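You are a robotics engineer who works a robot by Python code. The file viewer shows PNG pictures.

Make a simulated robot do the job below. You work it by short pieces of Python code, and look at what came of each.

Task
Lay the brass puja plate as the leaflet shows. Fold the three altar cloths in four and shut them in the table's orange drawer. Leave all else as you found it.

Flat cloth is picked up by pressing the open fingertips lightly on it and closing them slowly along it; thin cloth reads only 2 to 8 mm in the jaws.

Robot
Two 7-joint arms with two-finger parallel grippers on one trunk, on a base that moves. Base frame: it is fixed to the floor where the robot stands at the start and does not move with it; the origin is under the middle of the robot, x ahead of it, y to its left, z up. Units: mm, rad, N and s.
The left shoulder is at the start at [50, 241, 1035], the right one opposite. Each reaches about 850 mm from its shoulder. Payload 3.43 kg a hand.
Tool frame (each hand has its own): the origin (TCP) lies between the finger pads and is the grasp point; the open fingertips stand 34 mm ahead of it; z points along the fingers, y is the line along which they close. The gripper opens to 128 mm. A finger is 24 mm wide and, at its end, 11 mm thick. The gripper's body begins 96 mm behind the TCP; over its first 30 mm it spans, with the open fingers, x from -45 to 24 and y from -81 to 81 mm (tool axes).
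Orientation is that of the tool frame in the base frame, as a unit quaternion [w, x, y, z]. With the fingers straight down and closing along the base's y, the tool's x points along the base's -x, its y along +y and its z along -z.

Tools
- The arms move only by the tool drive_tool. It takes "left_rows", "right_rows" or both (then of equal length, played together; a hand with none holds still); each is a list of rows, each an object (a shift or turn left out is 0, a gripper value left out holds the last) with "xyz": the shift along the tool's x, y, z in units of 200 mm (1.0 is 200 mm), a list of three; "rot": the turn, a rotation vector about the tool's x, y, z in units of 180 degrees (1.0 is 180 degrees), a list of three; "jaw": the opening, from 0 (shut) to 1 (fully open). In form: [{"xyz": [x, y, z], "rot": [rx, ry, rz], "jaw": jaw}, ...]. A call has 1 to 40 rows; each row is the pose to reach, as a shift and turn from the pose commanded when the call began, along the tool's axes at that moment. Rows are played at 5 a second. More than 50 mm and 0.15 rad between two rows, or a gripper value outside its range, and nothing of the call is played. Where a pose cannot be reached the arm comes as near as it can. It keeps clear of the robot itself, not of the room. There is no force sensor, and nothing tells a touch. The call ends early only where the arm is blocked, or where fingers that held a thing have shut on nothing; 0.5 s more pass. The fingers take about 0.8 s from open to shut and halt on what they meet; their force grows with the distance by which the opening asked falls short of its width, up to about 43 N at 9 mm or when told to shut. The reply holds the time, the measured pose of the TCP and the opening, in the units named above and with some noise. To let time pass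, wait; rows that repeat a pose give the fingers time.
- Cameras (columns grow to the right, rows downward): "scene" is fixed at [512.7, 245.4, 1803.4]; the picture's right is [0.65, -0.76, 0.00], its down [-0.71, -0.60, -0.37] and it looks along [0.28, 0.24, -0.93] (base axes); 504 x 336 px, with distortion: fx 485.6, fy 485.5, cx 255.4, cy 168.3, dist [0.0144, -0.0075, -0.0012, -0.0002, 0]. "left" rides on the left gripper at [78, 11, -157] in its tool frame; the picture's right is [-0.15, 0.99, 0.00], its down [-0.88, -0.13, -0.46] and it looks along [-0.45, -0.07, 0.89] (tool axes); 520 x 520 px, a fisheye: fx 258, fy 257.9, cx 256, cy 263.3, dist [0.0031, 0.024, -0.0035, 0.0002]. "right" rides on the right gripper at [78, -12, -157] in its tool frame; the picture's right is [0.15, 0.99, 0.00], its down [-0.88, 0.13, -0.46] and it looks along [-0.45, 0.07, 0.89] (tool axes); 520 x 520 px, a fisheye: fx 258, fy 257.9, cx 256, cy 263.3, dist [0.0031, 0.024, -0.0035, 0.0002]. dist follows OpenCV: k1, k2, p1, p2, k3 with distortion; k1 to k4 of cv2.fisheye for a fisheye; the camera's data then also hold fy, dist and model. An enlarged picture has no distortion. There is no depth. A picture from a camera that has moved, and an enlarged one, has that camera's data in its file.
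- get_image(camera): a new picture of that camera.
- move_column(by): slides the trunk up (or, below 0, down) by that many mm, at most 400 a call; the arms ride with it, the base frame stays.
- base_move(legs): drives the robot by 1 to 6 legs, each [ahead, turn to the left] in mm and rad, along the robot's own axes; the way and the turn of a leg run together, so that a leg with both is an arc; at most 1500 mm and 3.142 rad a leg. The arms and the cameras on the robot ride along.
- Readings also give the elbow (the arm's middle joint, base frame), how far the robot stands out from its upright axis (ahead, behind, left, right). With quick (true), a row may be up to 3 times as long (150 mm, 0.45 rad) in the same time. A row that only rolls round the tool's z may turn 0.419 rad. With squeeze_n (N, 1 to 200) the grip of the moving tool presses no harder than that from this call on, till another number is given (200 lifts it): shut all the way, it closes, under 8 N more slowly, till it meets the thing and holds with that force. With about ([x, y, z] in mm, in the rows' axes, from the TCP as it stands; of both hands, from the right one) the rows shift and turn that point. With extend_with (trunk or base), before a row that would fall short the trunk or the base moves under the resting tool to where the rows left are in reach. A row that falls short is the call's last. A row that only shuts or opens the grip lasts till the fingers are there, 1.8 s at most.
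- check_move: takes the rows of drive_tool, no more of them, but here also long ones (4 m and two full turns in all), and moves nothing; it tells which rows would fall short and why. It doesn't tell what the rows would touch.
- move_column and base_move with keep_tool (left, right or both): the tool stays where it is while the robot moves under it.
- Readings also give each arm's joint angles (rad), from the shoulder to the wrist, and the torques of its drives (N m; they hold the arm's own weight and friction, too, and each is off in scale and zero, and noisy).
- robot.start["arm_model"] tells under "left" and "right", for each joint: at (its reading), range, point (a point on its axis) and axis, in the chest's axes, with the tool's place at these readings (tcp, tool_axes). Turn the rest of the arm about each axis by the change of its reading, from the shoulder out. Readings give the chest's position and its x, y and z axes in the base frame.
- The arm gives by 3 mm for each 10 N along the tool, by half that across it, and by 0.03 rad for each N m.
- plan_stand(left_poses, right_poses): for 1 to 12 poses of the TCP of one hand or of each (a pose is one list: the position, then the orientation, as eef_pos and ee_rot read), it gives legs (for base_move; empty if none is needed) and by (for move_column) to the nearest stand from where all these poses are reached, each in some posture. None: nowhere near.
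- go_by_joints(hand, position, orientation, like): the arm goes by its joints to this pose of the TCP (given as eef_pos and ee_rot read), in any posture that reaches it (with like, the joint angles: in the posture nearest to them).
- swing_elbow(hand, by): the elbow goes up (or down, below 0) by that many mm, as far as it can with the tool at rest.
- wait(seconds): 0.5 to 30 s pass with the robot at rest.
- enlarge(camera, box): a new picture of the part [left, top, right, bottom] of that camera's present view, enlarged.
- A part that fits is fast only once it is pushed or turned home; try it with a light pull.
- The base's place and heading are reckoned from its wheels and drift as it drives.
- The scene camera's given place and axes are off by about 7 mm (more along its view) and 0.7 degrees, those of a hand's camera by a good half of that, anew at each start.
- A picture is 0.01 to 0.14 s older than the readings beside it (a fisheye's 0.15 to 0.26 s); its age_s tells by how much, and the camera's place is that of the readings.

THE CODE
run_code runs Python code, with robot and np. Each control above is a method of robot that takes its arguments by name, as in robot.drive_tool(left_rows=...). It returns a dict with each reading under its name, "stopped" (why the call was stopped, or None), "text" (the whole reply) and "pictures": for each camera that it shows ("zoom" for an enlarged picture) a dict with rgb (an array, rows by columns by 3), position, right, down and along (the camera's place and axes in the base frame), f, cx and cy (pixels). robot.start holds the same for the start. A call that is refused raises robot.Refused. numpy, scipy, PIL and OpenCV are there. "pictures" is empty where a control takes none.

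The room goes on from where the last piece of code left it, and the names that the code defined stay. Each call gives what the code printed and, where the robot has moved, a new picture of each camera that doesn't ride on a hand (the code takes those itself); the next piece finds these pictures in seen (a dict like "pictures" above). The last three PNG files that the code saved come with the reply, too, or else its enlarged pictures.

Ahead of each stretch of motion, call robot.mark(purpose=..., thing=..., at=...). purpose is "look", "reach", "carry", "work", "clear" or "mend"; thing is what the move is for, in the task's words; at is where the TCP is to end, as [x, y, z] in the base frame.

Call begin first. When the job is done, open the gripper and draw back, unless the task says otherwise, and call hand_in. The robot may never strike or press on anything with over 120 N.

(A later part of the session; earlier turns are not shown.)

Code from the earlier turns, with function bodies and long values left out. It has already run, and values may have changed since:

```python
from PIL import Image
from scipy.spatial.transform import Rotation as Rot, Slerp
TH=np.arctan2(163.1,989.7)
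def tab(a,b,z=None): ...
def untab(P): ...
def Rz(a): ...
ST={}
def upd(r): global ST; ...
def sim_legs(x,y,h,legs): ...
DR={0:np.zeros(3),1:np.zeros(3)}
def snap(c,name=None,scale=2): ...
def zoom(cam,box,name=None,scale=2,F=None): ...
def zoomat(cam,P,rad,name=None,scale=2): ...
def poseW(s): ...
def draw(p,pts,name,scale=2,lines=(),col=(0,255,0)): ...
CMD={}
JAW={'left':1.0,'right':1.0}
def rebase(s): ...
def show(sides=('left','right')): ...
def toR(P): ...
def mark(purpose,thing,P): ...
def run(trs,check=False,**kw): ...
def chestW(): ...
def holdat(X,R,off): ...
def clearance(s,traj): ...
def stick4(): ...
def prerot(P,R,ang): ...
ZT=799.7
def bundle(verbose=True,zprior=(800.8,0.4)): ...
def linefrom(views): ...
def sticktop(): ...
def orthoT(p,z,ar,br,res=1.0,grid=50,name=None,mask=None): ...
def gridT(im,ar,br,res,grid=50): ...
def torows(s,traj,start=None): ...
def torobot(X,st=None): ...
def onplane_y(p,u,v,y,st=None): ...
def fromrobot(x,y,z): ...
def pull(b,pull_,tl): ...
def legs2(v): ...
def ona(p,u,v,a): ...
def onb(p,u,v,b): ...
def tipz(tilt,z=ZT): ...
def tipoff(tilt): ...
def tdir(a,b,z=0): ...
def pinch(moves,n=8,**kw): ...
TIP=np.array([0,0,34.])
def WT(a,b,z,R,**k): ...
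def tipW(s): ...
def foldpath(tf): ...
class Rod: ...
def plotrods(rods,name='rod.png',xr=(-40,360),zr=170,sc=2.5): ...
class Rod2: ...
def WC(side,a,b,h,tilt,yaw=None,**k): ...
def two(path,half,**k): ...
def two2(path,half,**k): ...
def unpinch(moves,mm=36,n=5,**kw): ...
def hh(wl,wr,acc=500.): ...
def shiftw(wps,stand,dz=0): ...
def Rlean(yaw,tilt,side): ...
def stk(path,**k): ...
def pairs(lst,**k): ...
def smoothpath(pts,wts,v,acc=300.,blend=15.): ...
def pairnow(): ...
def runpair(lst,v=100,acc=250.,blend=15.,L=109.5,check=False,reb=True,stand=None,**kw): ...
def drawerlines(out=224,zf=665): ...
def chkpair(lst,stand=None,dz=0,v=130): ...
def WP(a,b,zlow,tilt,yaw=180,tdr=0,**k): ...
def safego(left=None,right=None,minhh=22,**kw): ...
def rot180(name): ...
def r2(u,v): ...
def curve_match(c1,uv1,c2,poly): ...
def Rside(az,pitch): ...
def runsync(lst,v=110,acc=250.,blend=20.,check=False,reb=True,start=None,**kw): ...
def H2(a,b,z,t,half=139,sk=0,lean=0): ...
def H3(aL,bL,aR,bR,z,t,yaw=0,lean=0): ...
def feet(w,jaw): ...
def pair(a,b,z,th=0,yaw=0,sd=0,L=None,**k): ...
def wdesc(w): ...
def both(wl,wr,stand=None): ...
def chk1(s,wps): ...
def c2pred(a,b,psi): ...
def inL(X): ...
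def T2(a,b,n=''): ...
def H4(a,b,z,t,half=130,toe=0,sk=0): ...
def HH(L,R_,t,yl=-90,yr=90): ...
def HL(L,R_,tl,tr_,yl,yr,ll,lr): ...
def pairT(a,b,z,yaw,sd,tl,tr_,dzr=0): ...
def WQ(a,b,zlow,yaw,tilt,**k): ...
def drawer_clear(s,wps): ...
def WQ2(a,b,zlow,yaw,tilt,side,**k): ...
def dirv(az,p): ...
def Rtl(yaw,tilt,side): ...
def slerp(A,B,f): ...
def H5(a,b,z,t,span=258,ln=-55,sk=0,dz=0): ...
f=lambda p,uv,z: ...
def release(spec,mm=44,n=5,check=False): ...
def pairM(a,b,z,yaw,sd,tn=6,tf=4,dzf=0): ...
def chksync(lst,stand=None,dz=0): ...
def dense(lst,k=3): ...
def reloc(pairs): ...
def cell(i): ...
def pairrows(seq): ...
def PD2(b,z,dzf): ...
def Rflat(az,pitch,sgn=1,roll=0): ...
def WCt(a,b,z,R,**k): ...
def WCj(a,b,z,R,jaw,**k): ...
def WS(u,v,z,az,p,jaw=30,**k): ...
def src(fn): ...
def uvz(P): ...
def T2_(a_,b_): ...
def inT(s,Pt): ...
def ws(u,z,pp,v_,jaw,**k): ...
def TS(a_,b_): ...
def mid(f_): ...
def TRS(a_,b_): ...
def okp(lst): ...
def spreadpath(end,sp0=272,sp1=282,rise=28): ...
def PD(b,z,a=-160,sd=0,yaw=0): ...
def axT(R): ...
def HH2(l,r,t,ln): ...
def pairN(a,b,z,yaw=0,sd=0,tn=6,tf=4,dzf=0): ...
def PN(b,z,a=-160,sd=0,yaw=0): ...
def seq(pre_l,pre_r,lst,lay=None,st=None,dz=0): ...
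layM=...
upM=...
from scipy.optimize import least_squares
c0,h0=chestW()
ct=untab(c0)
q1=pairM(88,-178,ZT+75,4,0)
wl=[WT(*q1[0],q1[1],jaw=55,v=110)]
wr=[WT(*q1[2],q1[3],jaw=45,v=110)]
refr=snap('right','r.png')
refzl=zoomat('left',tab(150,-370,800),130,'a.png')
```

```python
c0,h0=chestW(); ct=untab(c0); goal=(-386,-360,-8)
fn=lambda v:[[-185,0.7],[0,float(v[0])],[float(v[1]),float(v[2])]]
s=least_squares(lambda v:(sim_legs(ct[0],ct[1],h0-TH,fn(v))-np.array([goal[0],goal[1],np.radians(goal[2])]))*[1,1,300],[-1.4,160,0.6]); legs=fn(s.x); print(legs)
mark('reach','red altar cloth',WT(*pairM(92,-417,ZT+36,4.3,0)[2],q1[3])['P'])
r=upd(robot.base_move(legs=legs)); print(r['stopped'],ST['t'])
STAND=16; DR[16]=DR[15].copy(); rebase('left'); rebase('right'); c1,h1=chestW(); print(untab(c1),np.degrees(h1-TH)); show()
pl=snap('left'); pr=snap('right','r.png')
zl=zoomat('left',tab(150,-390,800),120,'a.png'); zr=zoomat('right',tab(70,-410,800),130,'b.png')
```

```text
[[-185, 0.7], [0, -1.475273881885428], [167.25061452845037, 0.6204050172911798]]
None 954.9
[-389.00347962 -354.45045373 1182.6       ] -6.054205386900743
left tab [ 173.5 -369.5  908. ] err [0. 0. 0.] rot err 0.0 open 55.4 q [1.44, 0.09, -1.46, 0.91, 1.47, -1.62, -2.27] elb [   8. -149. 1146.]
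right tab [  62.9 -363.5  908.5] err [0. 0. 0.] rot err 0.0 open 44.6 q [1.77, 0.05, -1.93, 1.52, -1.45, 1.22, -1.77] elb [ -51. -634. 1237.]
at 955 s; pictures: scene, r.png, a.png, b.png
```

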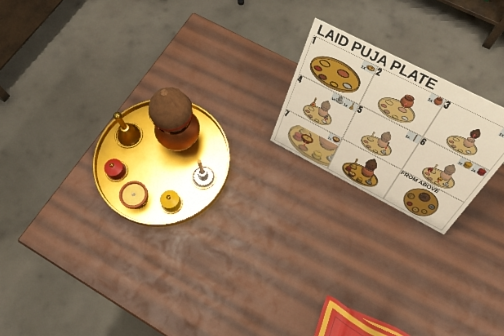

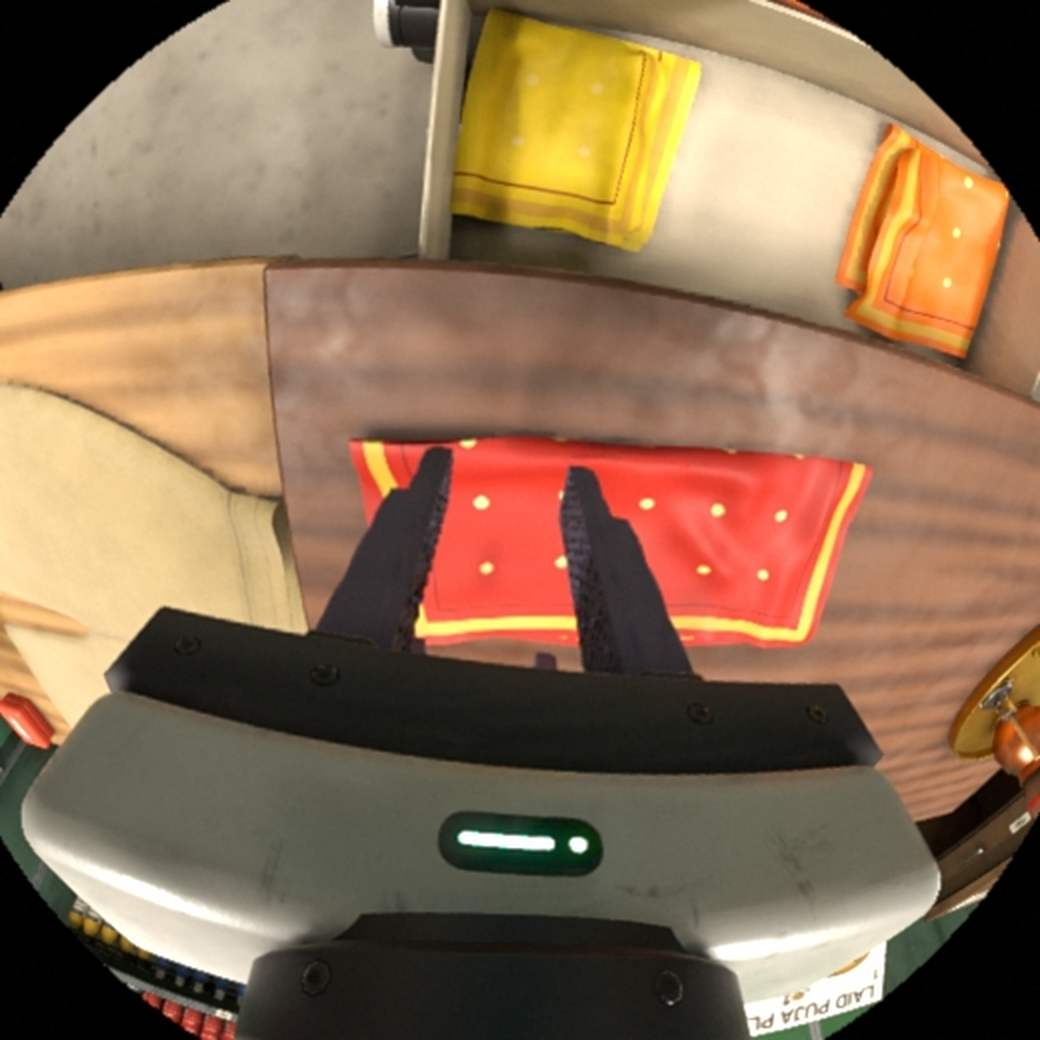

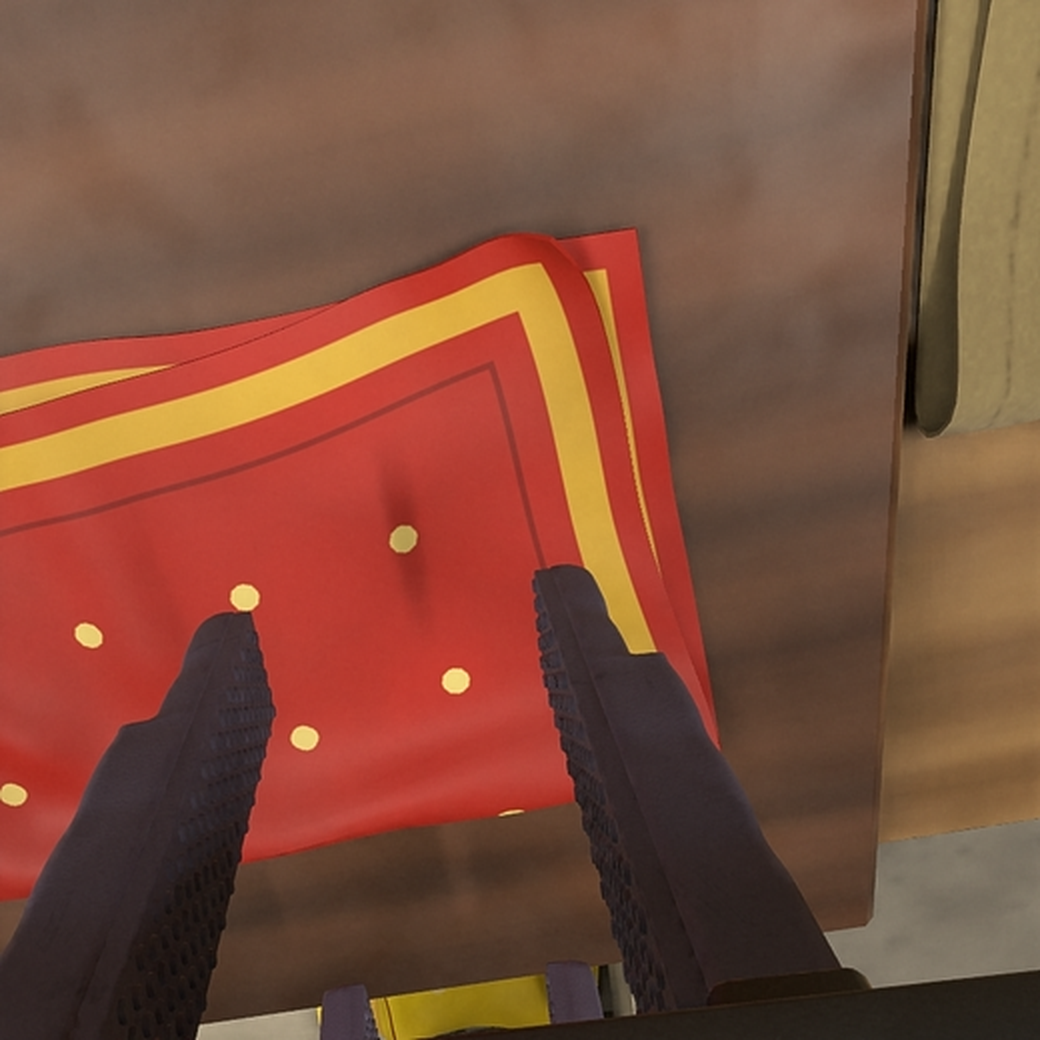

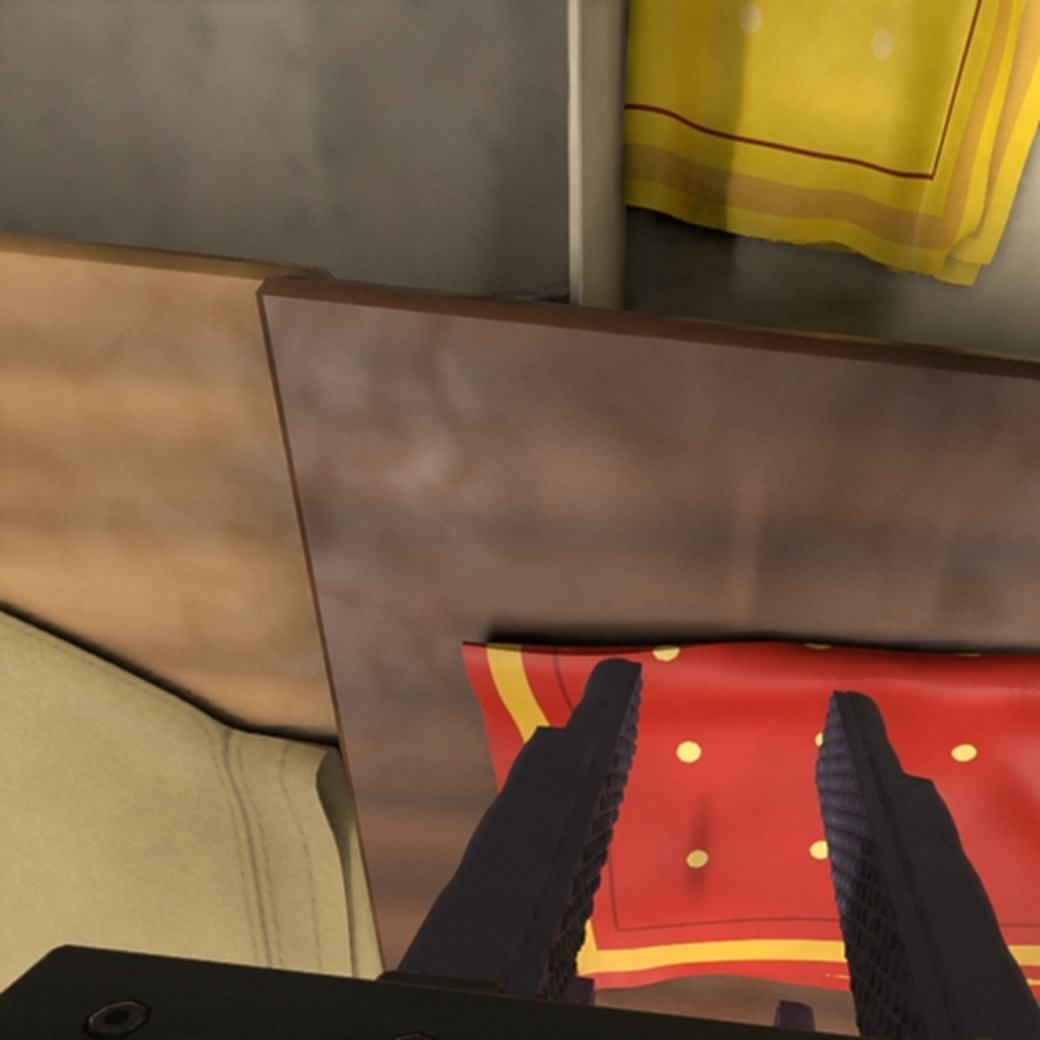

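```python
reloc([((refzl,(660,327)),(zl,(636,229)),801),((refzl,(371,531)),(zl,(403,539)),803),((refzl,(107,577)),(zl,(88,635)),803),((refzl,(530,847)),(zl,(868,924)),798),((refr,(805,173)),(pr,(957,233)),675),((refr,(476,447)),(pr,(781,516)),804)])
a=orthoT(zl,801.5,(40,260),(-480,-360),0.25,20); b=orthoT(zr,801.5,(40,260),(-480,-360),0.25,20)
Image.fromarray(np.hstack([a,b])).save('c.png')
print(T2_((403,539),(697,858)),T2_((455,681),(688,752)),T2_((492,364),(617,929)),T2_((511,813),(665,653)))
print(chksync(dense(upM[1:],2)))
```

```text
before [-2.2  7.7 -2.3  3.  -2.3  2.8 -0.3  2.9 -3.1 -0.8 -1.6  2.8]
after [-1.3  3.1 -0.8 -0.9 -0.1 -0.8 -0.3  0.4  1.2 -1.5  1.4 -0.3] DR [-1.02003020e+01 -1.27078385e-01 -1.04983380e-03] change [ 5.65870033 -1.68962242 -0.00929433]
[-388.1 -353.4 1182.6] -6.5867312987425155
(array([ 165.2, -373.2,  804.7]), 0.6) (array([ 119.2, -379. ,  804.4]), 0.7) (array([ 204.9, -403.4,  804.3]), 0.4) (array([  77.3, -387.7,  815.8]), 0.6)
left hand would fall short: row 3 (row 3: the arm is stretched; short by 10.0 mm and 0.0 rad; another posture of the arm reaches the last pose; with extend_with the robot
at 955 s; pictures: scene, c.png
```

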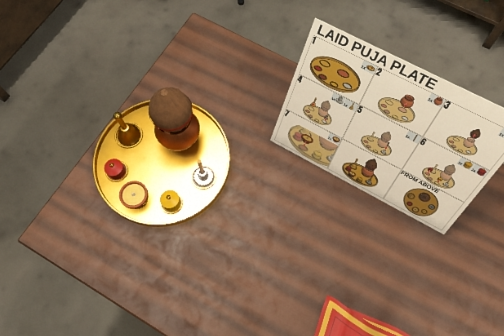

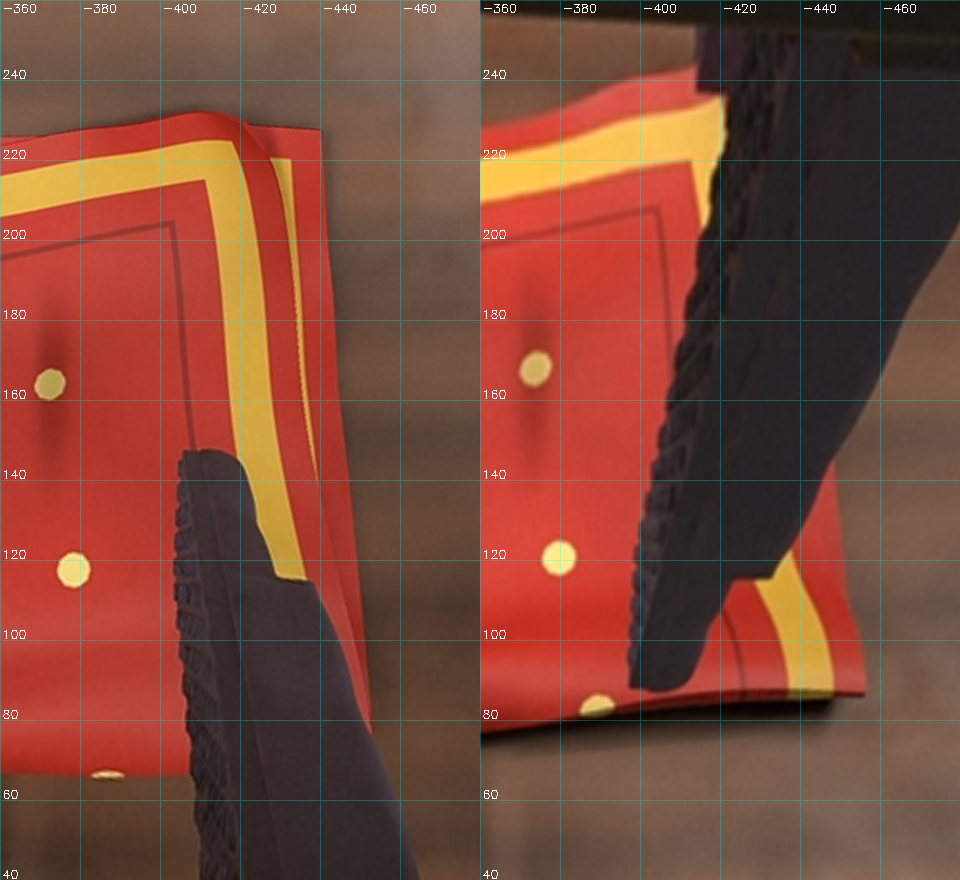

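```python
def rollR(R,deg):
    # turn about the horizontal axis across the closing line; >0: left finger lower
    y=R[:,1]*np.sign(R[:,1]@tdir(0,1)); ax=np.cross(y,[0,0,1.]); ax/=np.linalg.norm(ax)
    return Rot.from_rotvec(-ax*np.radians(deg)).as_matrix()@R
Ea,Eb,EY=91,-418,6.8
q0=pairM(Ea,Eb,ZT+0.5,EY,0); print(np.round(q0[0],1),chksync([q0]))
q1=pairM(Ea,Eb,ZT+26,EY,0); RLf=rollR(q1[1],-1.4)
for sg in(1,-1): print(untab(holdat(tab(*q0[0]),RLf,TIP)+RLf@np.array([0,sg*33,34])).round(1))
wl=[WT(*q1[0],RLf,v=90)]; wr=[WT(*q1[2],q1[3],v=90)]
print(hh(wl,wr))
if 'short' not in chksync([q0]):
    mark('reach','red altar cloth',wr[-1]['P'])
    r=safego(left=wl,right=wr,acc=250.)
    w1=WT(*q0[0][:2],ZT+2.5,RLf); w2=WT(*q0[2][:2],ZT+2.5,q0[3])
    zl=zoom('left',[190,170,350,330]); zr=zoom('right',[180,150,350,320])
    draw(zl,[],'zl.png',2,feet(w1,55)+feet(w2,44.6)); draw(zr,[],'zr.png',2,feet(w1,55)+feet(w2,44.6))
    a=orthoT(zl,802.5,(40,250),(-480,-360),0.25,20); b=orthoT(zr,802.5,(40,250),(-480,-360),0.25,20)
    Image.fromarray(np.hstack([a,b])).save('o.png')
```

```text
[ 195.8 -405.5  800. ] every row is in reach
[ 199.7 -438.3  799.2]
[ 191.9 -372.8  800.8]
[39, 40, 41, 40, 39]
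5 rows; every row is in reach
t 956.4 5 rows
left tab [ 198.4 -405.5  859.4] err [-0.1 -0.6  0. ] rot err 0.0046 open 55.4 q [1.4, -0.19, -1.48, 0.39, 1.42, -1.52, -2.33] elb [ -14. -233. 1132.]
right tab [  88.1 -417.7  858.9] err [-0.5 -0.8  0.6] rot err 0.0057 open 44.6 q [1.68, 0.17, -2.0, 1.5, -1.52, 1.13, -2.06] elb [ -53. -670. 1207.]
at 956 s; pictures: scene, zl.png, zr.png, o.png
```

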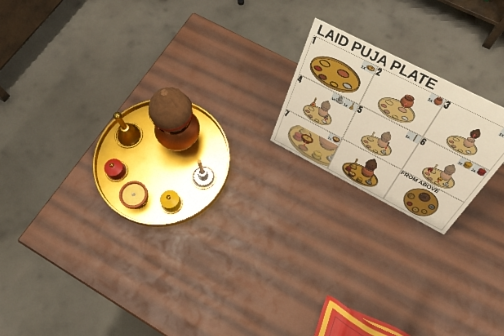

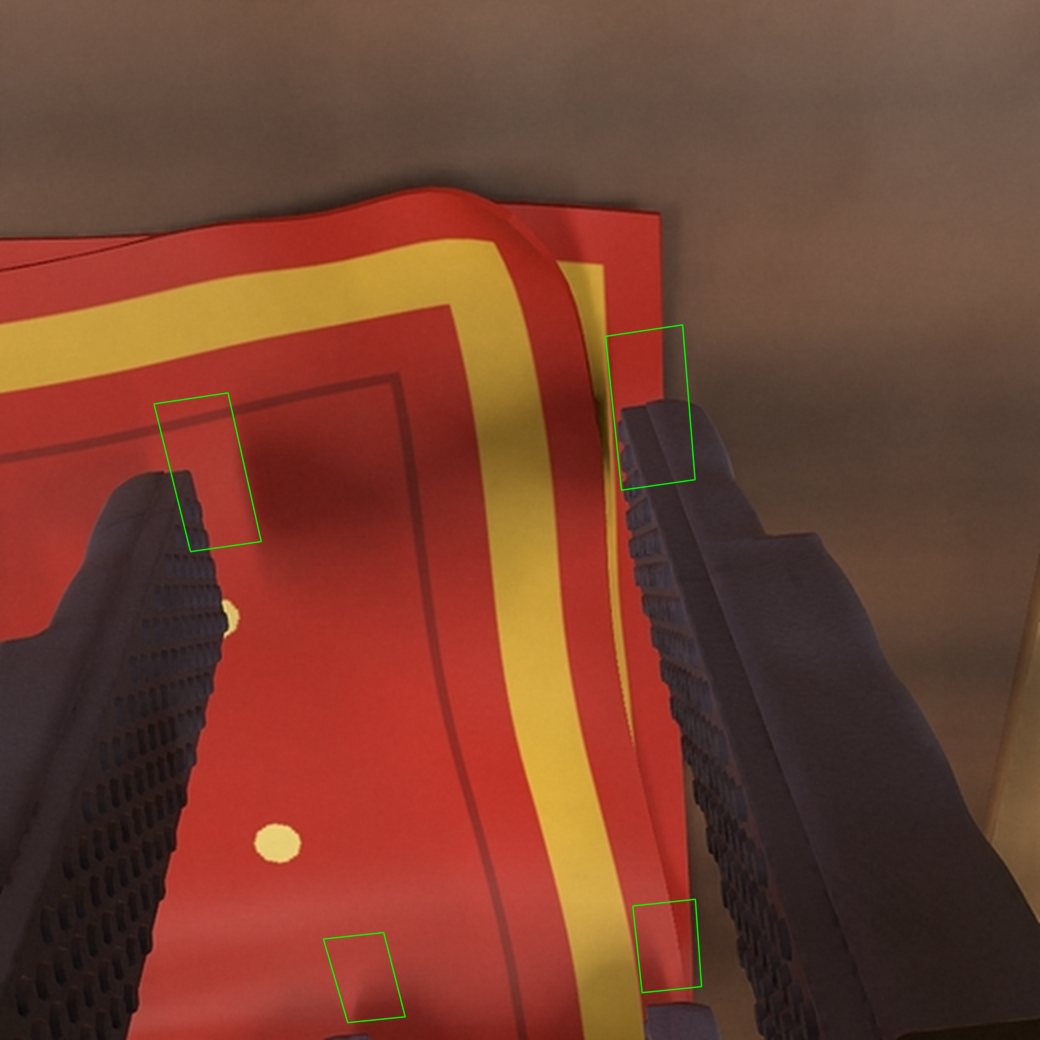

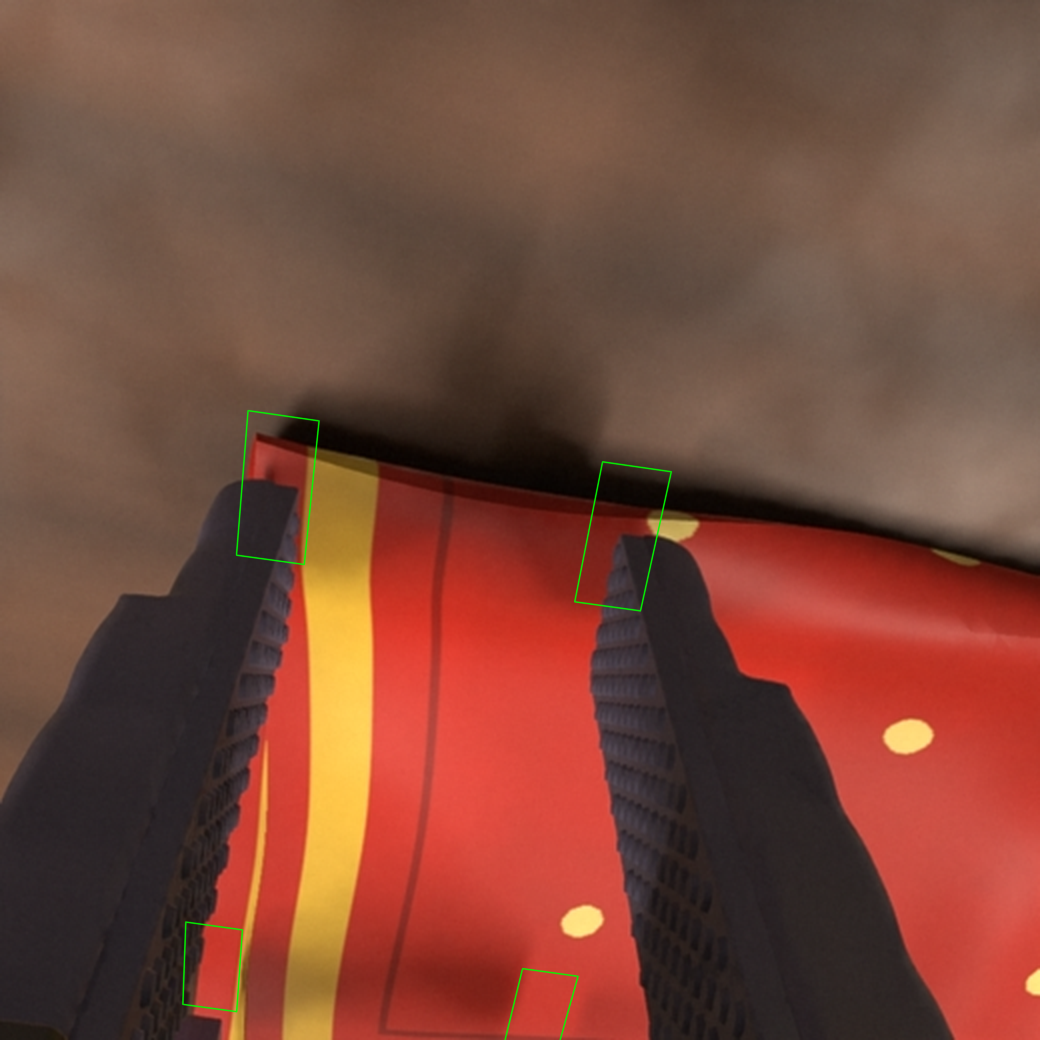

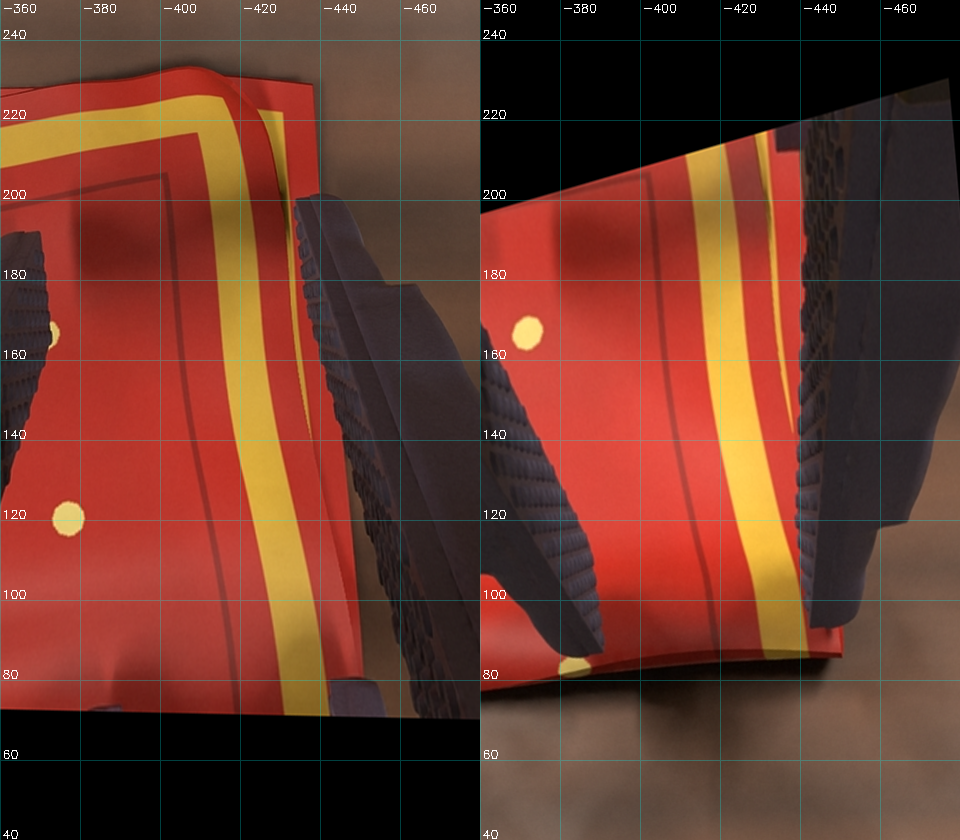

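```python
Eb=-417.2
qa=pairM(Ea,Eb,ZT+9,EY,0); qb=pairM(Ea,Eb,ZT+1.7,EY,0)
wl=[WT(*qa[0],RLf,v=35,blend=3),WT(qb[0][0],qb[0][1],ZT+1.2,RLf,v=18,blend=0)]; wr=[WT(*qa[2],qa[3],v=35,blend=3),WT(*qb[2],qb[3],v=18,blend=0)]
print([w['jaw'] for w in wl+wr],{s:JAW[s]*128 for s in JAW})
print(ST['left_joint torques'],ST['right_joint torques'])
mark('reach','red altar cloth',wr[-1]['P'])
r=safego(left=wl,right=wr,acc=120.)
print(ST['left_joint torques'],ST['right_joint torques'])
for s,j in (('left',55),('right',44.6)):
    P,R=poseW(s); print(s,[(untab(P+R@np.array([0,sg*(j/2+3),34.]))-[0,0,ZT]).round(2).tolist() for sg in(1,-1)])
zl=zoom('left',[190,180,350,340],'zl.png'); zr=zoom('right',[180,160,350,330],'zr.png')
```

```text
[None, None, None, None] {'left': np.float64(55.0), 'right': np.float64(45.0)}
[17.42, -0.94, 2.66, 1.38, 0.01, 0.02, 0.15] [14.86, 0.17, 5.75, -0.43, -0.12, -0.02, 0.09]
5 rows; every row is in reach
t 958.0 5 rows
left tab [ 198.9 -405.8  836.9] err [-0.7  0.4 -2.1] rot err 0.0076 open 55.4 q [1.37, -0.3, -1.5, 0.16, 1.44, -1.47, -2.44] elb [ -30. -264. 1126.]
right tab [  87.6 -418.   837.2] err [-0.1  0.4 -2. ] rot err 0.0032 open 44.6 q [1.64, 0.16, -2.02, 1.48, -1.57, 1.09, -2.04] elb [ -51. -667. 1194.]
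[14.45, -1.81, 1.82, 1.09, 0.23, -0.03, 0.1] [13.73, -0.05, 4.86, -0.44, -0.04, -0.06, 0.11]
left [[200.25, -435.55, 2.61], [192.59, -375.05, 3.97]]
right [[88.21, -392.42, 3.72], [94.12, -442.67, 3.67]]
at 958 s; pictures: scene, zl.png, zr.png
```

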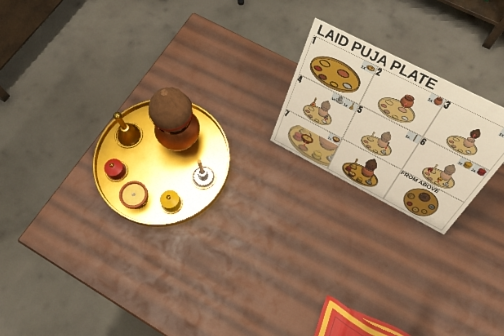

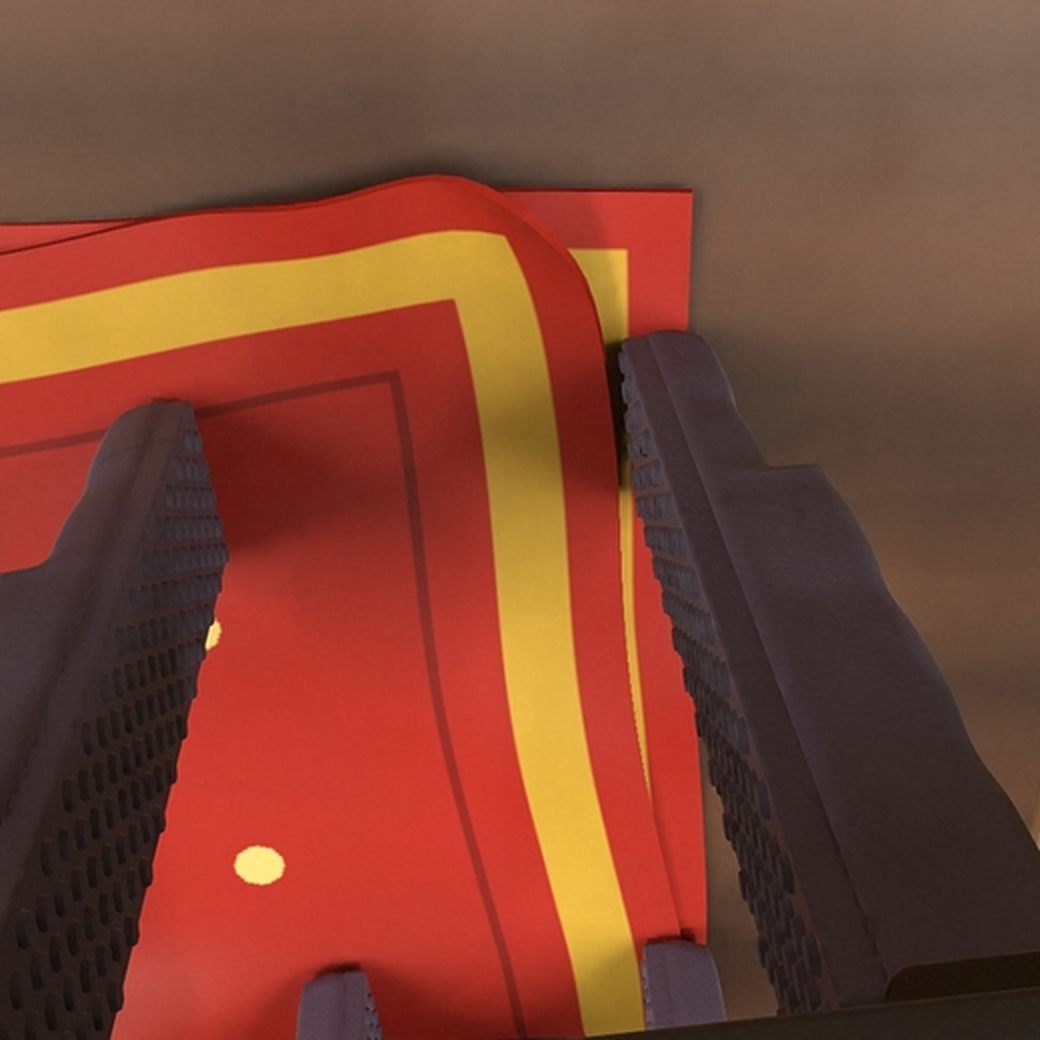

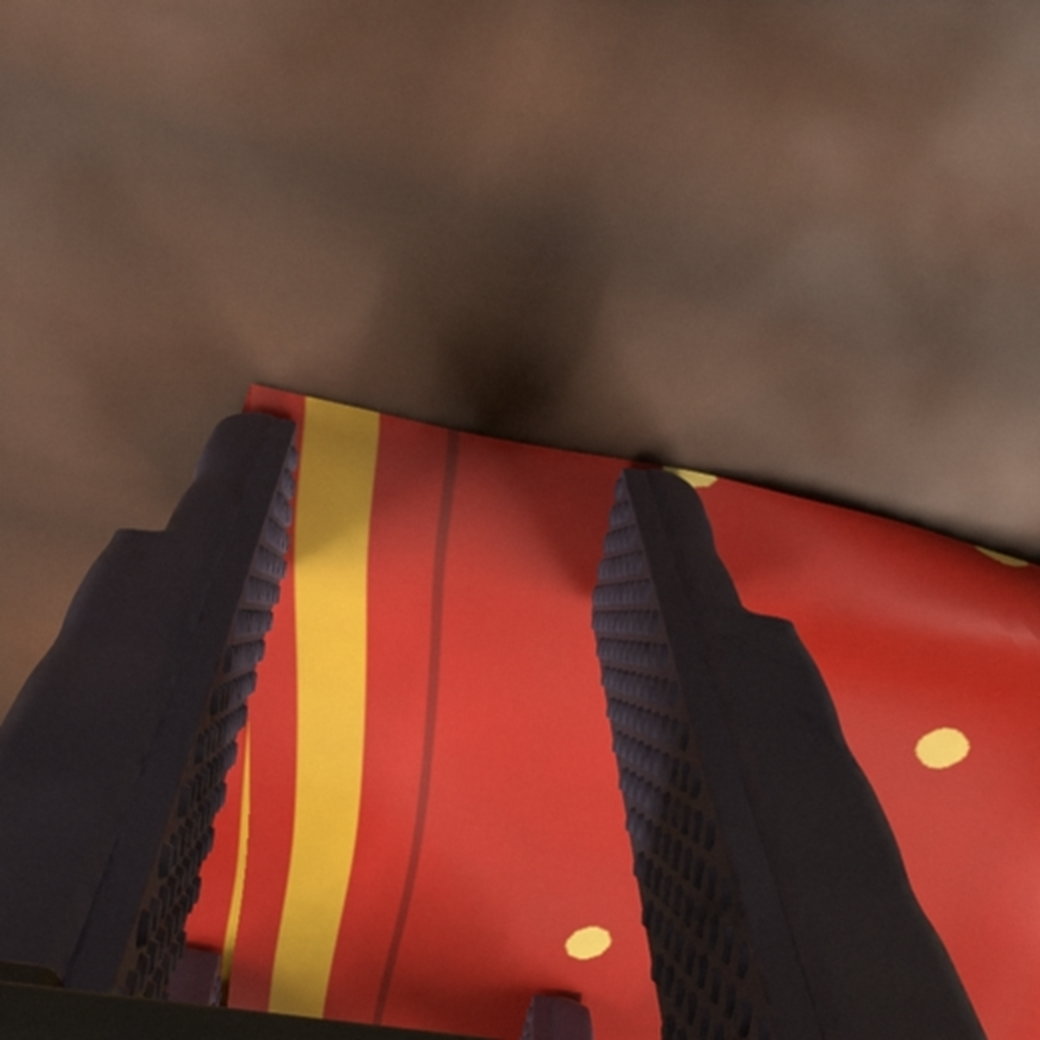

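```python
PL0,RL0=CMD['left']; PR0,RR0=CMD['right']; tipL0=PL0+RL0@TIP
def farpose(g):
    R=rollR(qb[1],-(np.degrees(1.38/(max(g,19)+6))+0.1)); return holdat(tipL0,R,TIP),R
trs={'left':[(*farpose(g),g/128.) for g in (50,45,40,35,30)],'right':[(PR0,RR0,g/128.) for g in (41,37,33,29,25)]}
mark('work','red altar cloth',PR0)
r=run(trs)
for s in ('left','right'):
    j=ST[s+'_opening']; P,R=poseW(s); print(s,[(untab(P+R@np.array([0,sg*(j/2+3),34.]))-[0,0,ZT]).round(2).tolist() for sg in(1,-1)])
zl=zoom('left',[190,180,350,340],'zl.png'); zr=zoom('right',[180,160,350,330],'zr.png'); pl=snap('left','l.png')
```

```text
t 959.1 5 rows
left tab [ 197.9 -405.8  836.8] err [ 0.3  0.1 -2. ] rot err 0.0092 open 29.8 q [1.37, -0.3, -1.56, 0.16, 1.49, -1.47, -2.43] elb [ -30. -264. 1126.]
right tab [  87.5 -418.4  837. ] err [-0.1  0.8 -1.8] rot err 0.0106 open 24.7 q [1.64, 0.16, -2.02, 1.49, -1.57, 1.09, -2.04] elb [ -51. -666. 1195.]
left [[197.65, -422.76, 2.62], [193.24, -387.25, 3.78]]
right [[89.42, -402.9, 3.42], [93.18, -433.37, 3.61]]
at 959 s; pictures: scene, zl.png, zr.png, l.png
```

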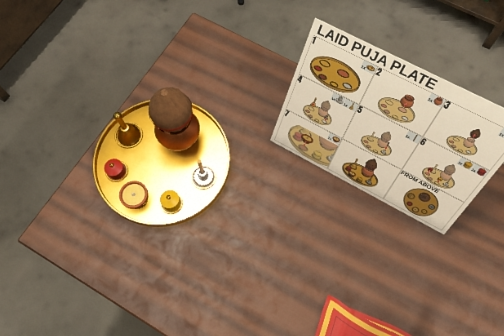

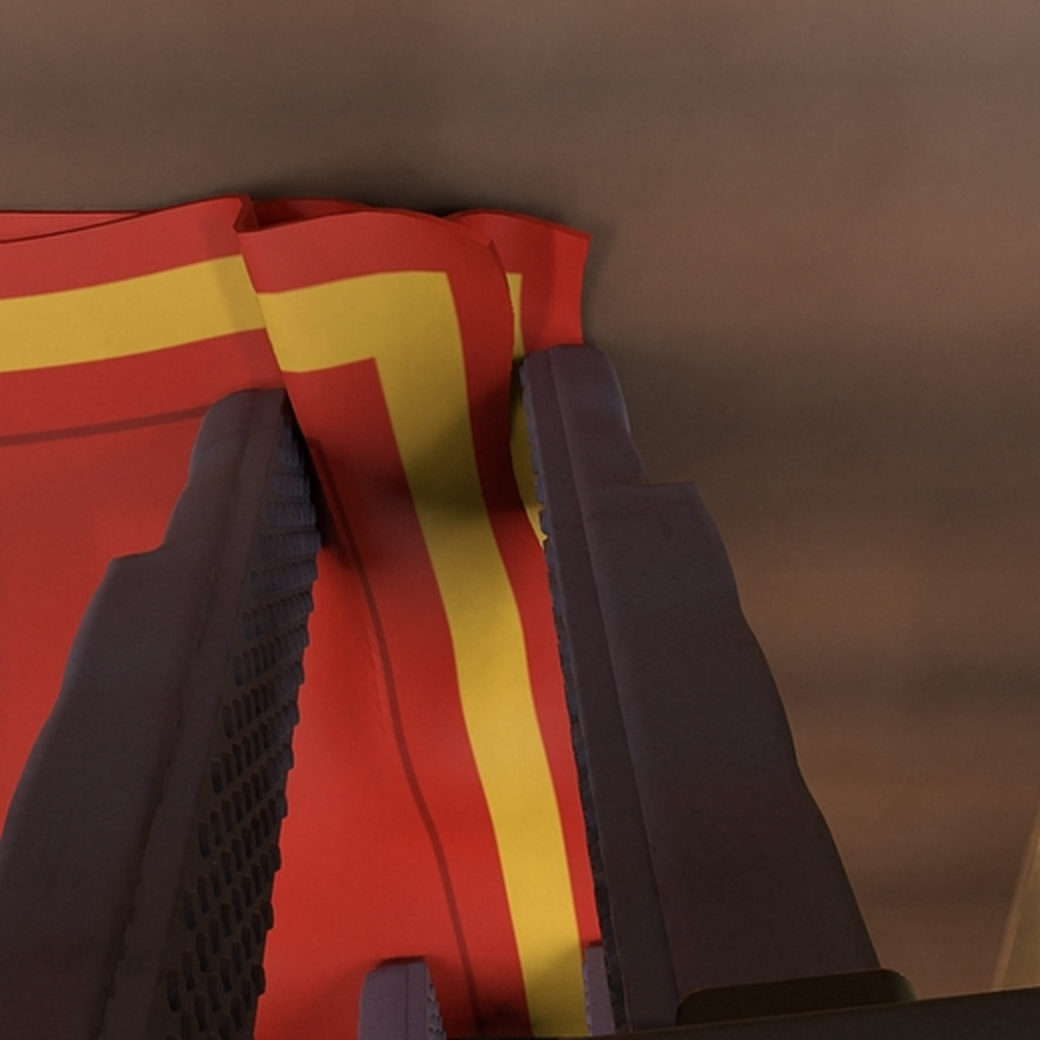

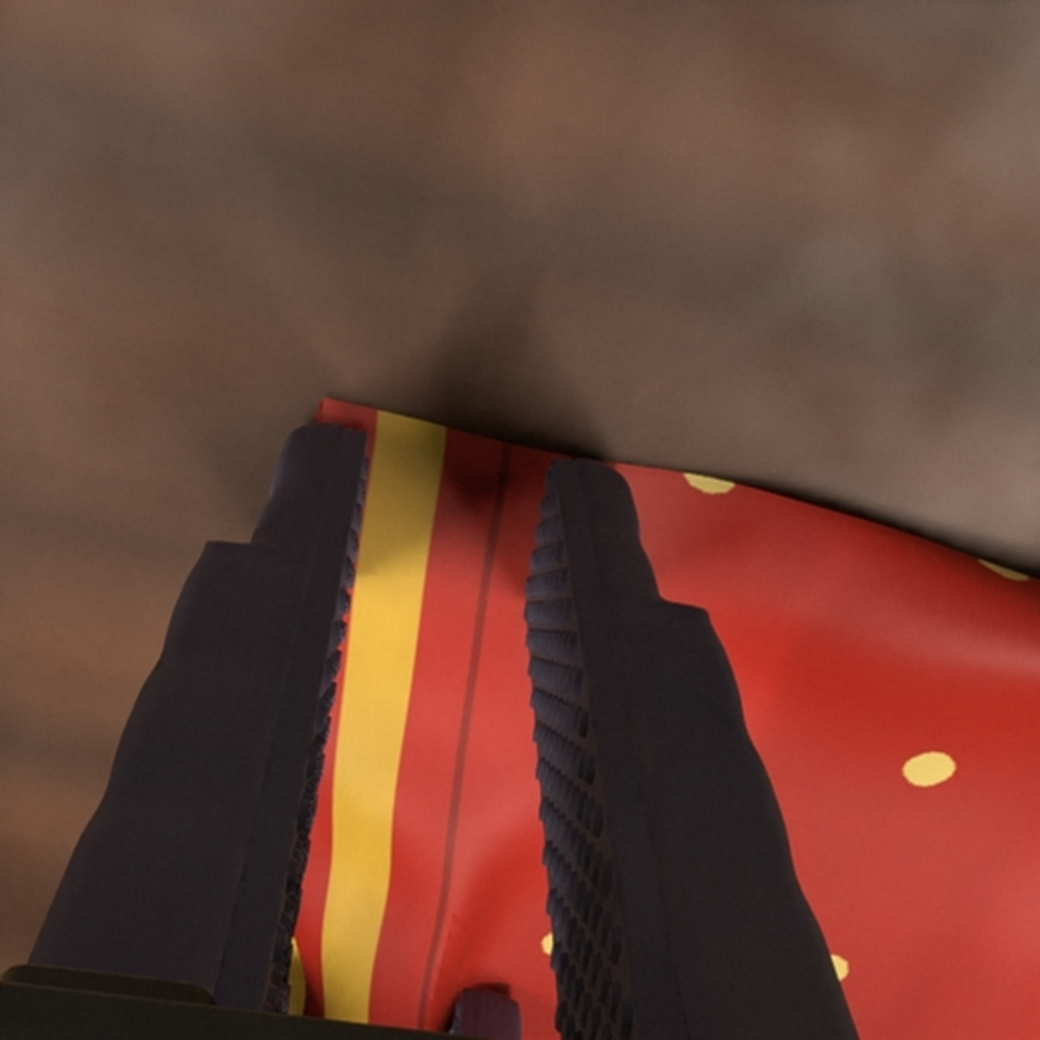

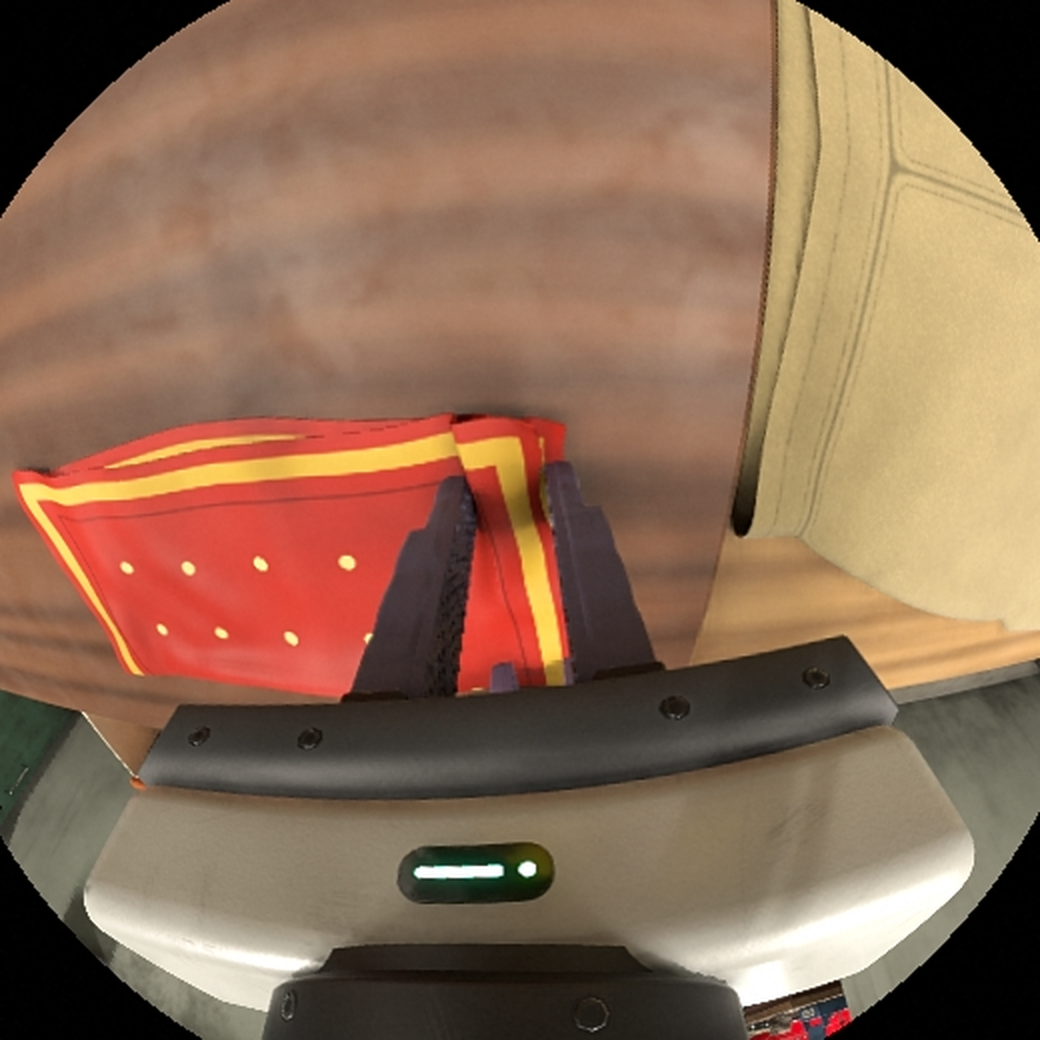

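```python
pr=snap('right'); ps=snap('scene')
z2=zoomat('left',tab(170,-220,800),130); z3=zoomat('right',tab(100,-330,800),150)
a=orthoT(z2,803,(40,260),(-340,-80),0.3,20,'a.png')
b=orthoT(z3,803,(40,260),(-480,-200),0.3,20,'b.png')
zs=zoomat('scene',tab(190,-160,800),90); orthoT(zs,803,(40,260),(-280,-80),0.3,20,'c.png')
for s in ('left','right'):
    E=[]
    for k in range(8):
        upd(robot.get_image(camera='scene')); P,R=poseW(s); E.append(np.r_[untab(P)-untab(CMD[s][0]),np.degrees(Rz(-TH)@Rot.from_matrix(R@CMD[s][1].T).as_rotvec())])
    print(s,np.mean(E,0).round(2),np.std(E,0).round(2))
```

```text
left [-0.33 -0.03  2.01 -0.44 -0.04  0.29] [0. 0. 0. 0. 0. 0.]
right [ 0.02 -0.78  1.79 -0.3  -0.48  0.23] [0. 0. 0. 0. 0. 0.]
at 959 s; pictures: a.png, b.png, c.png
```

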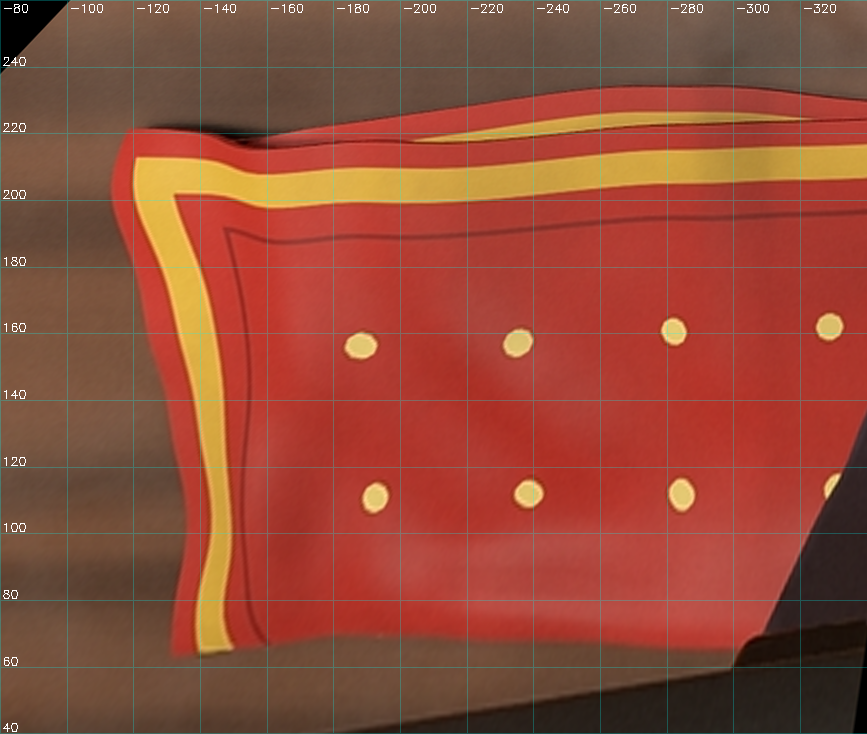

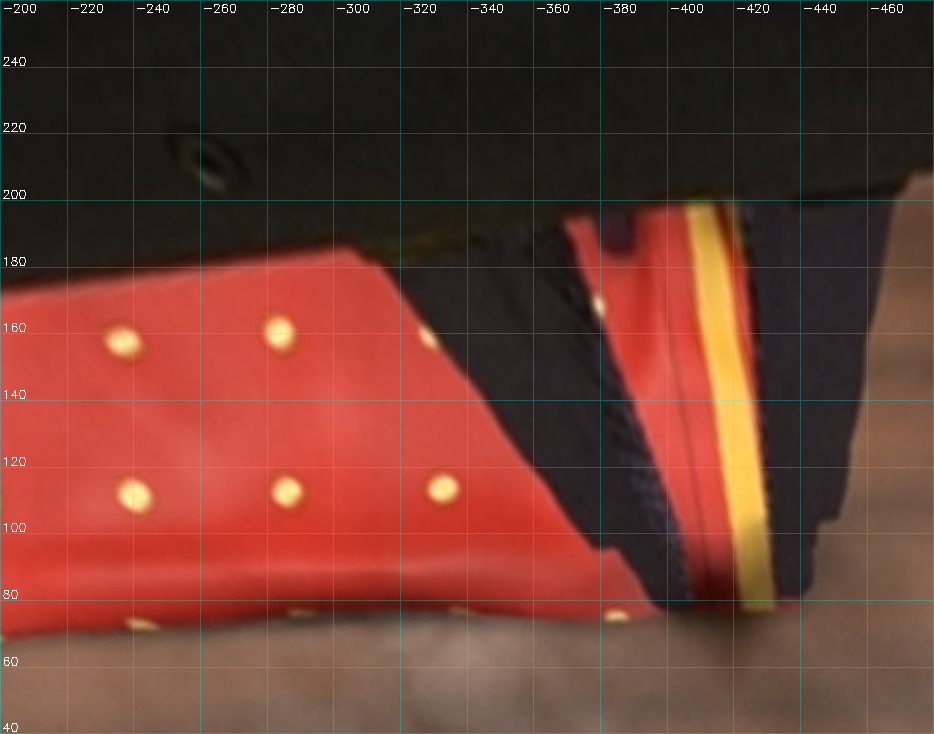

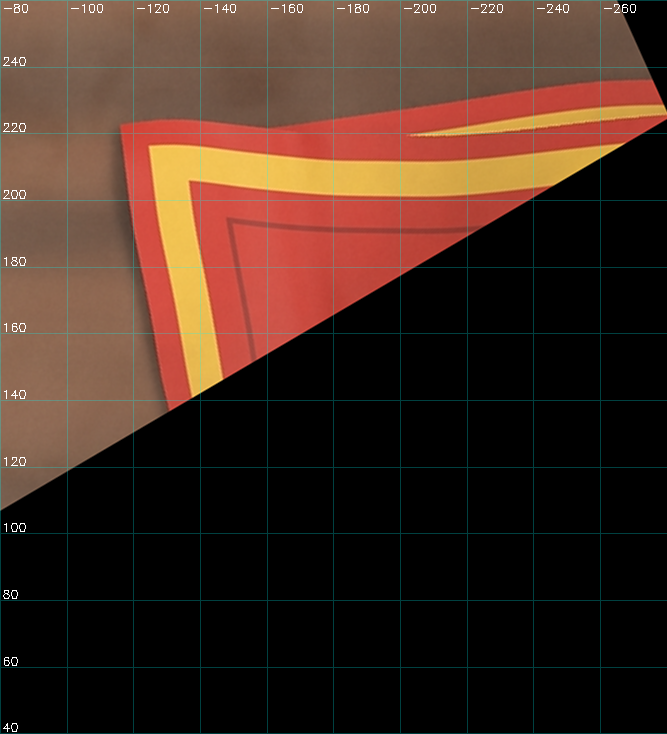

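```python
tipR0=PR0+RR0@TIP; tipR1=tab(92.6,-414.3,ZT+1.3); RN=pairM(0,0,0,2.5,0)[3]
rows=[]
for f_,g,ro in ((0.15,31,-0.6),(0.45,38,-0.6),(0.8,45,-0.6),(1,50,-0.4),(1,50,0.2)):
    R=rollR(slerp(RR0,RN,f_),ro); rows.append((holdat(tipR0*(1-f_)+tipR1*f_,R,TIP),R,g/128.))
mark('mend','red altar cloth',rows[-1][0])
r=run({'right':rows})
def tips():
    for s in ('left','right'):
        j=ST[s+'_opening']; P,R=poseW(s); print(s,[(untab(P+R@np.array([0,sg*(j/2+3),34.]))-[0,0,ZT]).round(2).tolist() for sg in(1,-1)],np.degrees(Rz(-TH)@Rot.from_matrix(R@CMD[s][1].T).as_rotvec()).round(2))
tips()
zr=zoom('right',[180,160,350,330],'a.png')
P,R=CMD['right']
mark('work','red altar cloth',P)
r=run({'right':[(P,R,g/128.) for g in (46,42,38,34)]})
tips()
zl=zoom('left',[190,180,350,340],'zl.png'); zr=zoom('right',[180,160,350,330],'zr.png')
```

```text
t 960.6 5 rows
right tab [  88.8 -414.7  837. ] err [ 0.2  0.4 -2.2] rot err 0.0083 open 49.7 q [1.64, 0.14, -2.02, 1.47, -1.57, 1.1, -1.96] elb [ -49. -660. 1194.]
left [[197.48, -422.53, 2.62], [193.07, -387.02, 3.78]] [-0.44 -0.04  0.29]
right [[91.4, -386.94, 3.3], [93.84, -442.58, 3.73]] [-0.22 -0.42  0.02]
t 962.4 4 rows
right tab [  88.9 -414.5  837. ] err [ 0.2  0.2 -2.2] rot err 0.0079 open 34.3 q [1.64, 0.14, -2.02, 1.47, -1.56, 1.1, -1.97] elb [ -49. -660. 1194.]
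left [[197.48, -422.53, 2.62], [193.07, -387.02, 3.78]] [-0.44 -0.04  0.29]
right [[91.55, -394.49, 3.31], [93.48, -434.74, 3.69]] [-0.33 -0.18  0.24]
at 962 s; pictures: scene, a.png, zl.png, zr.png
```

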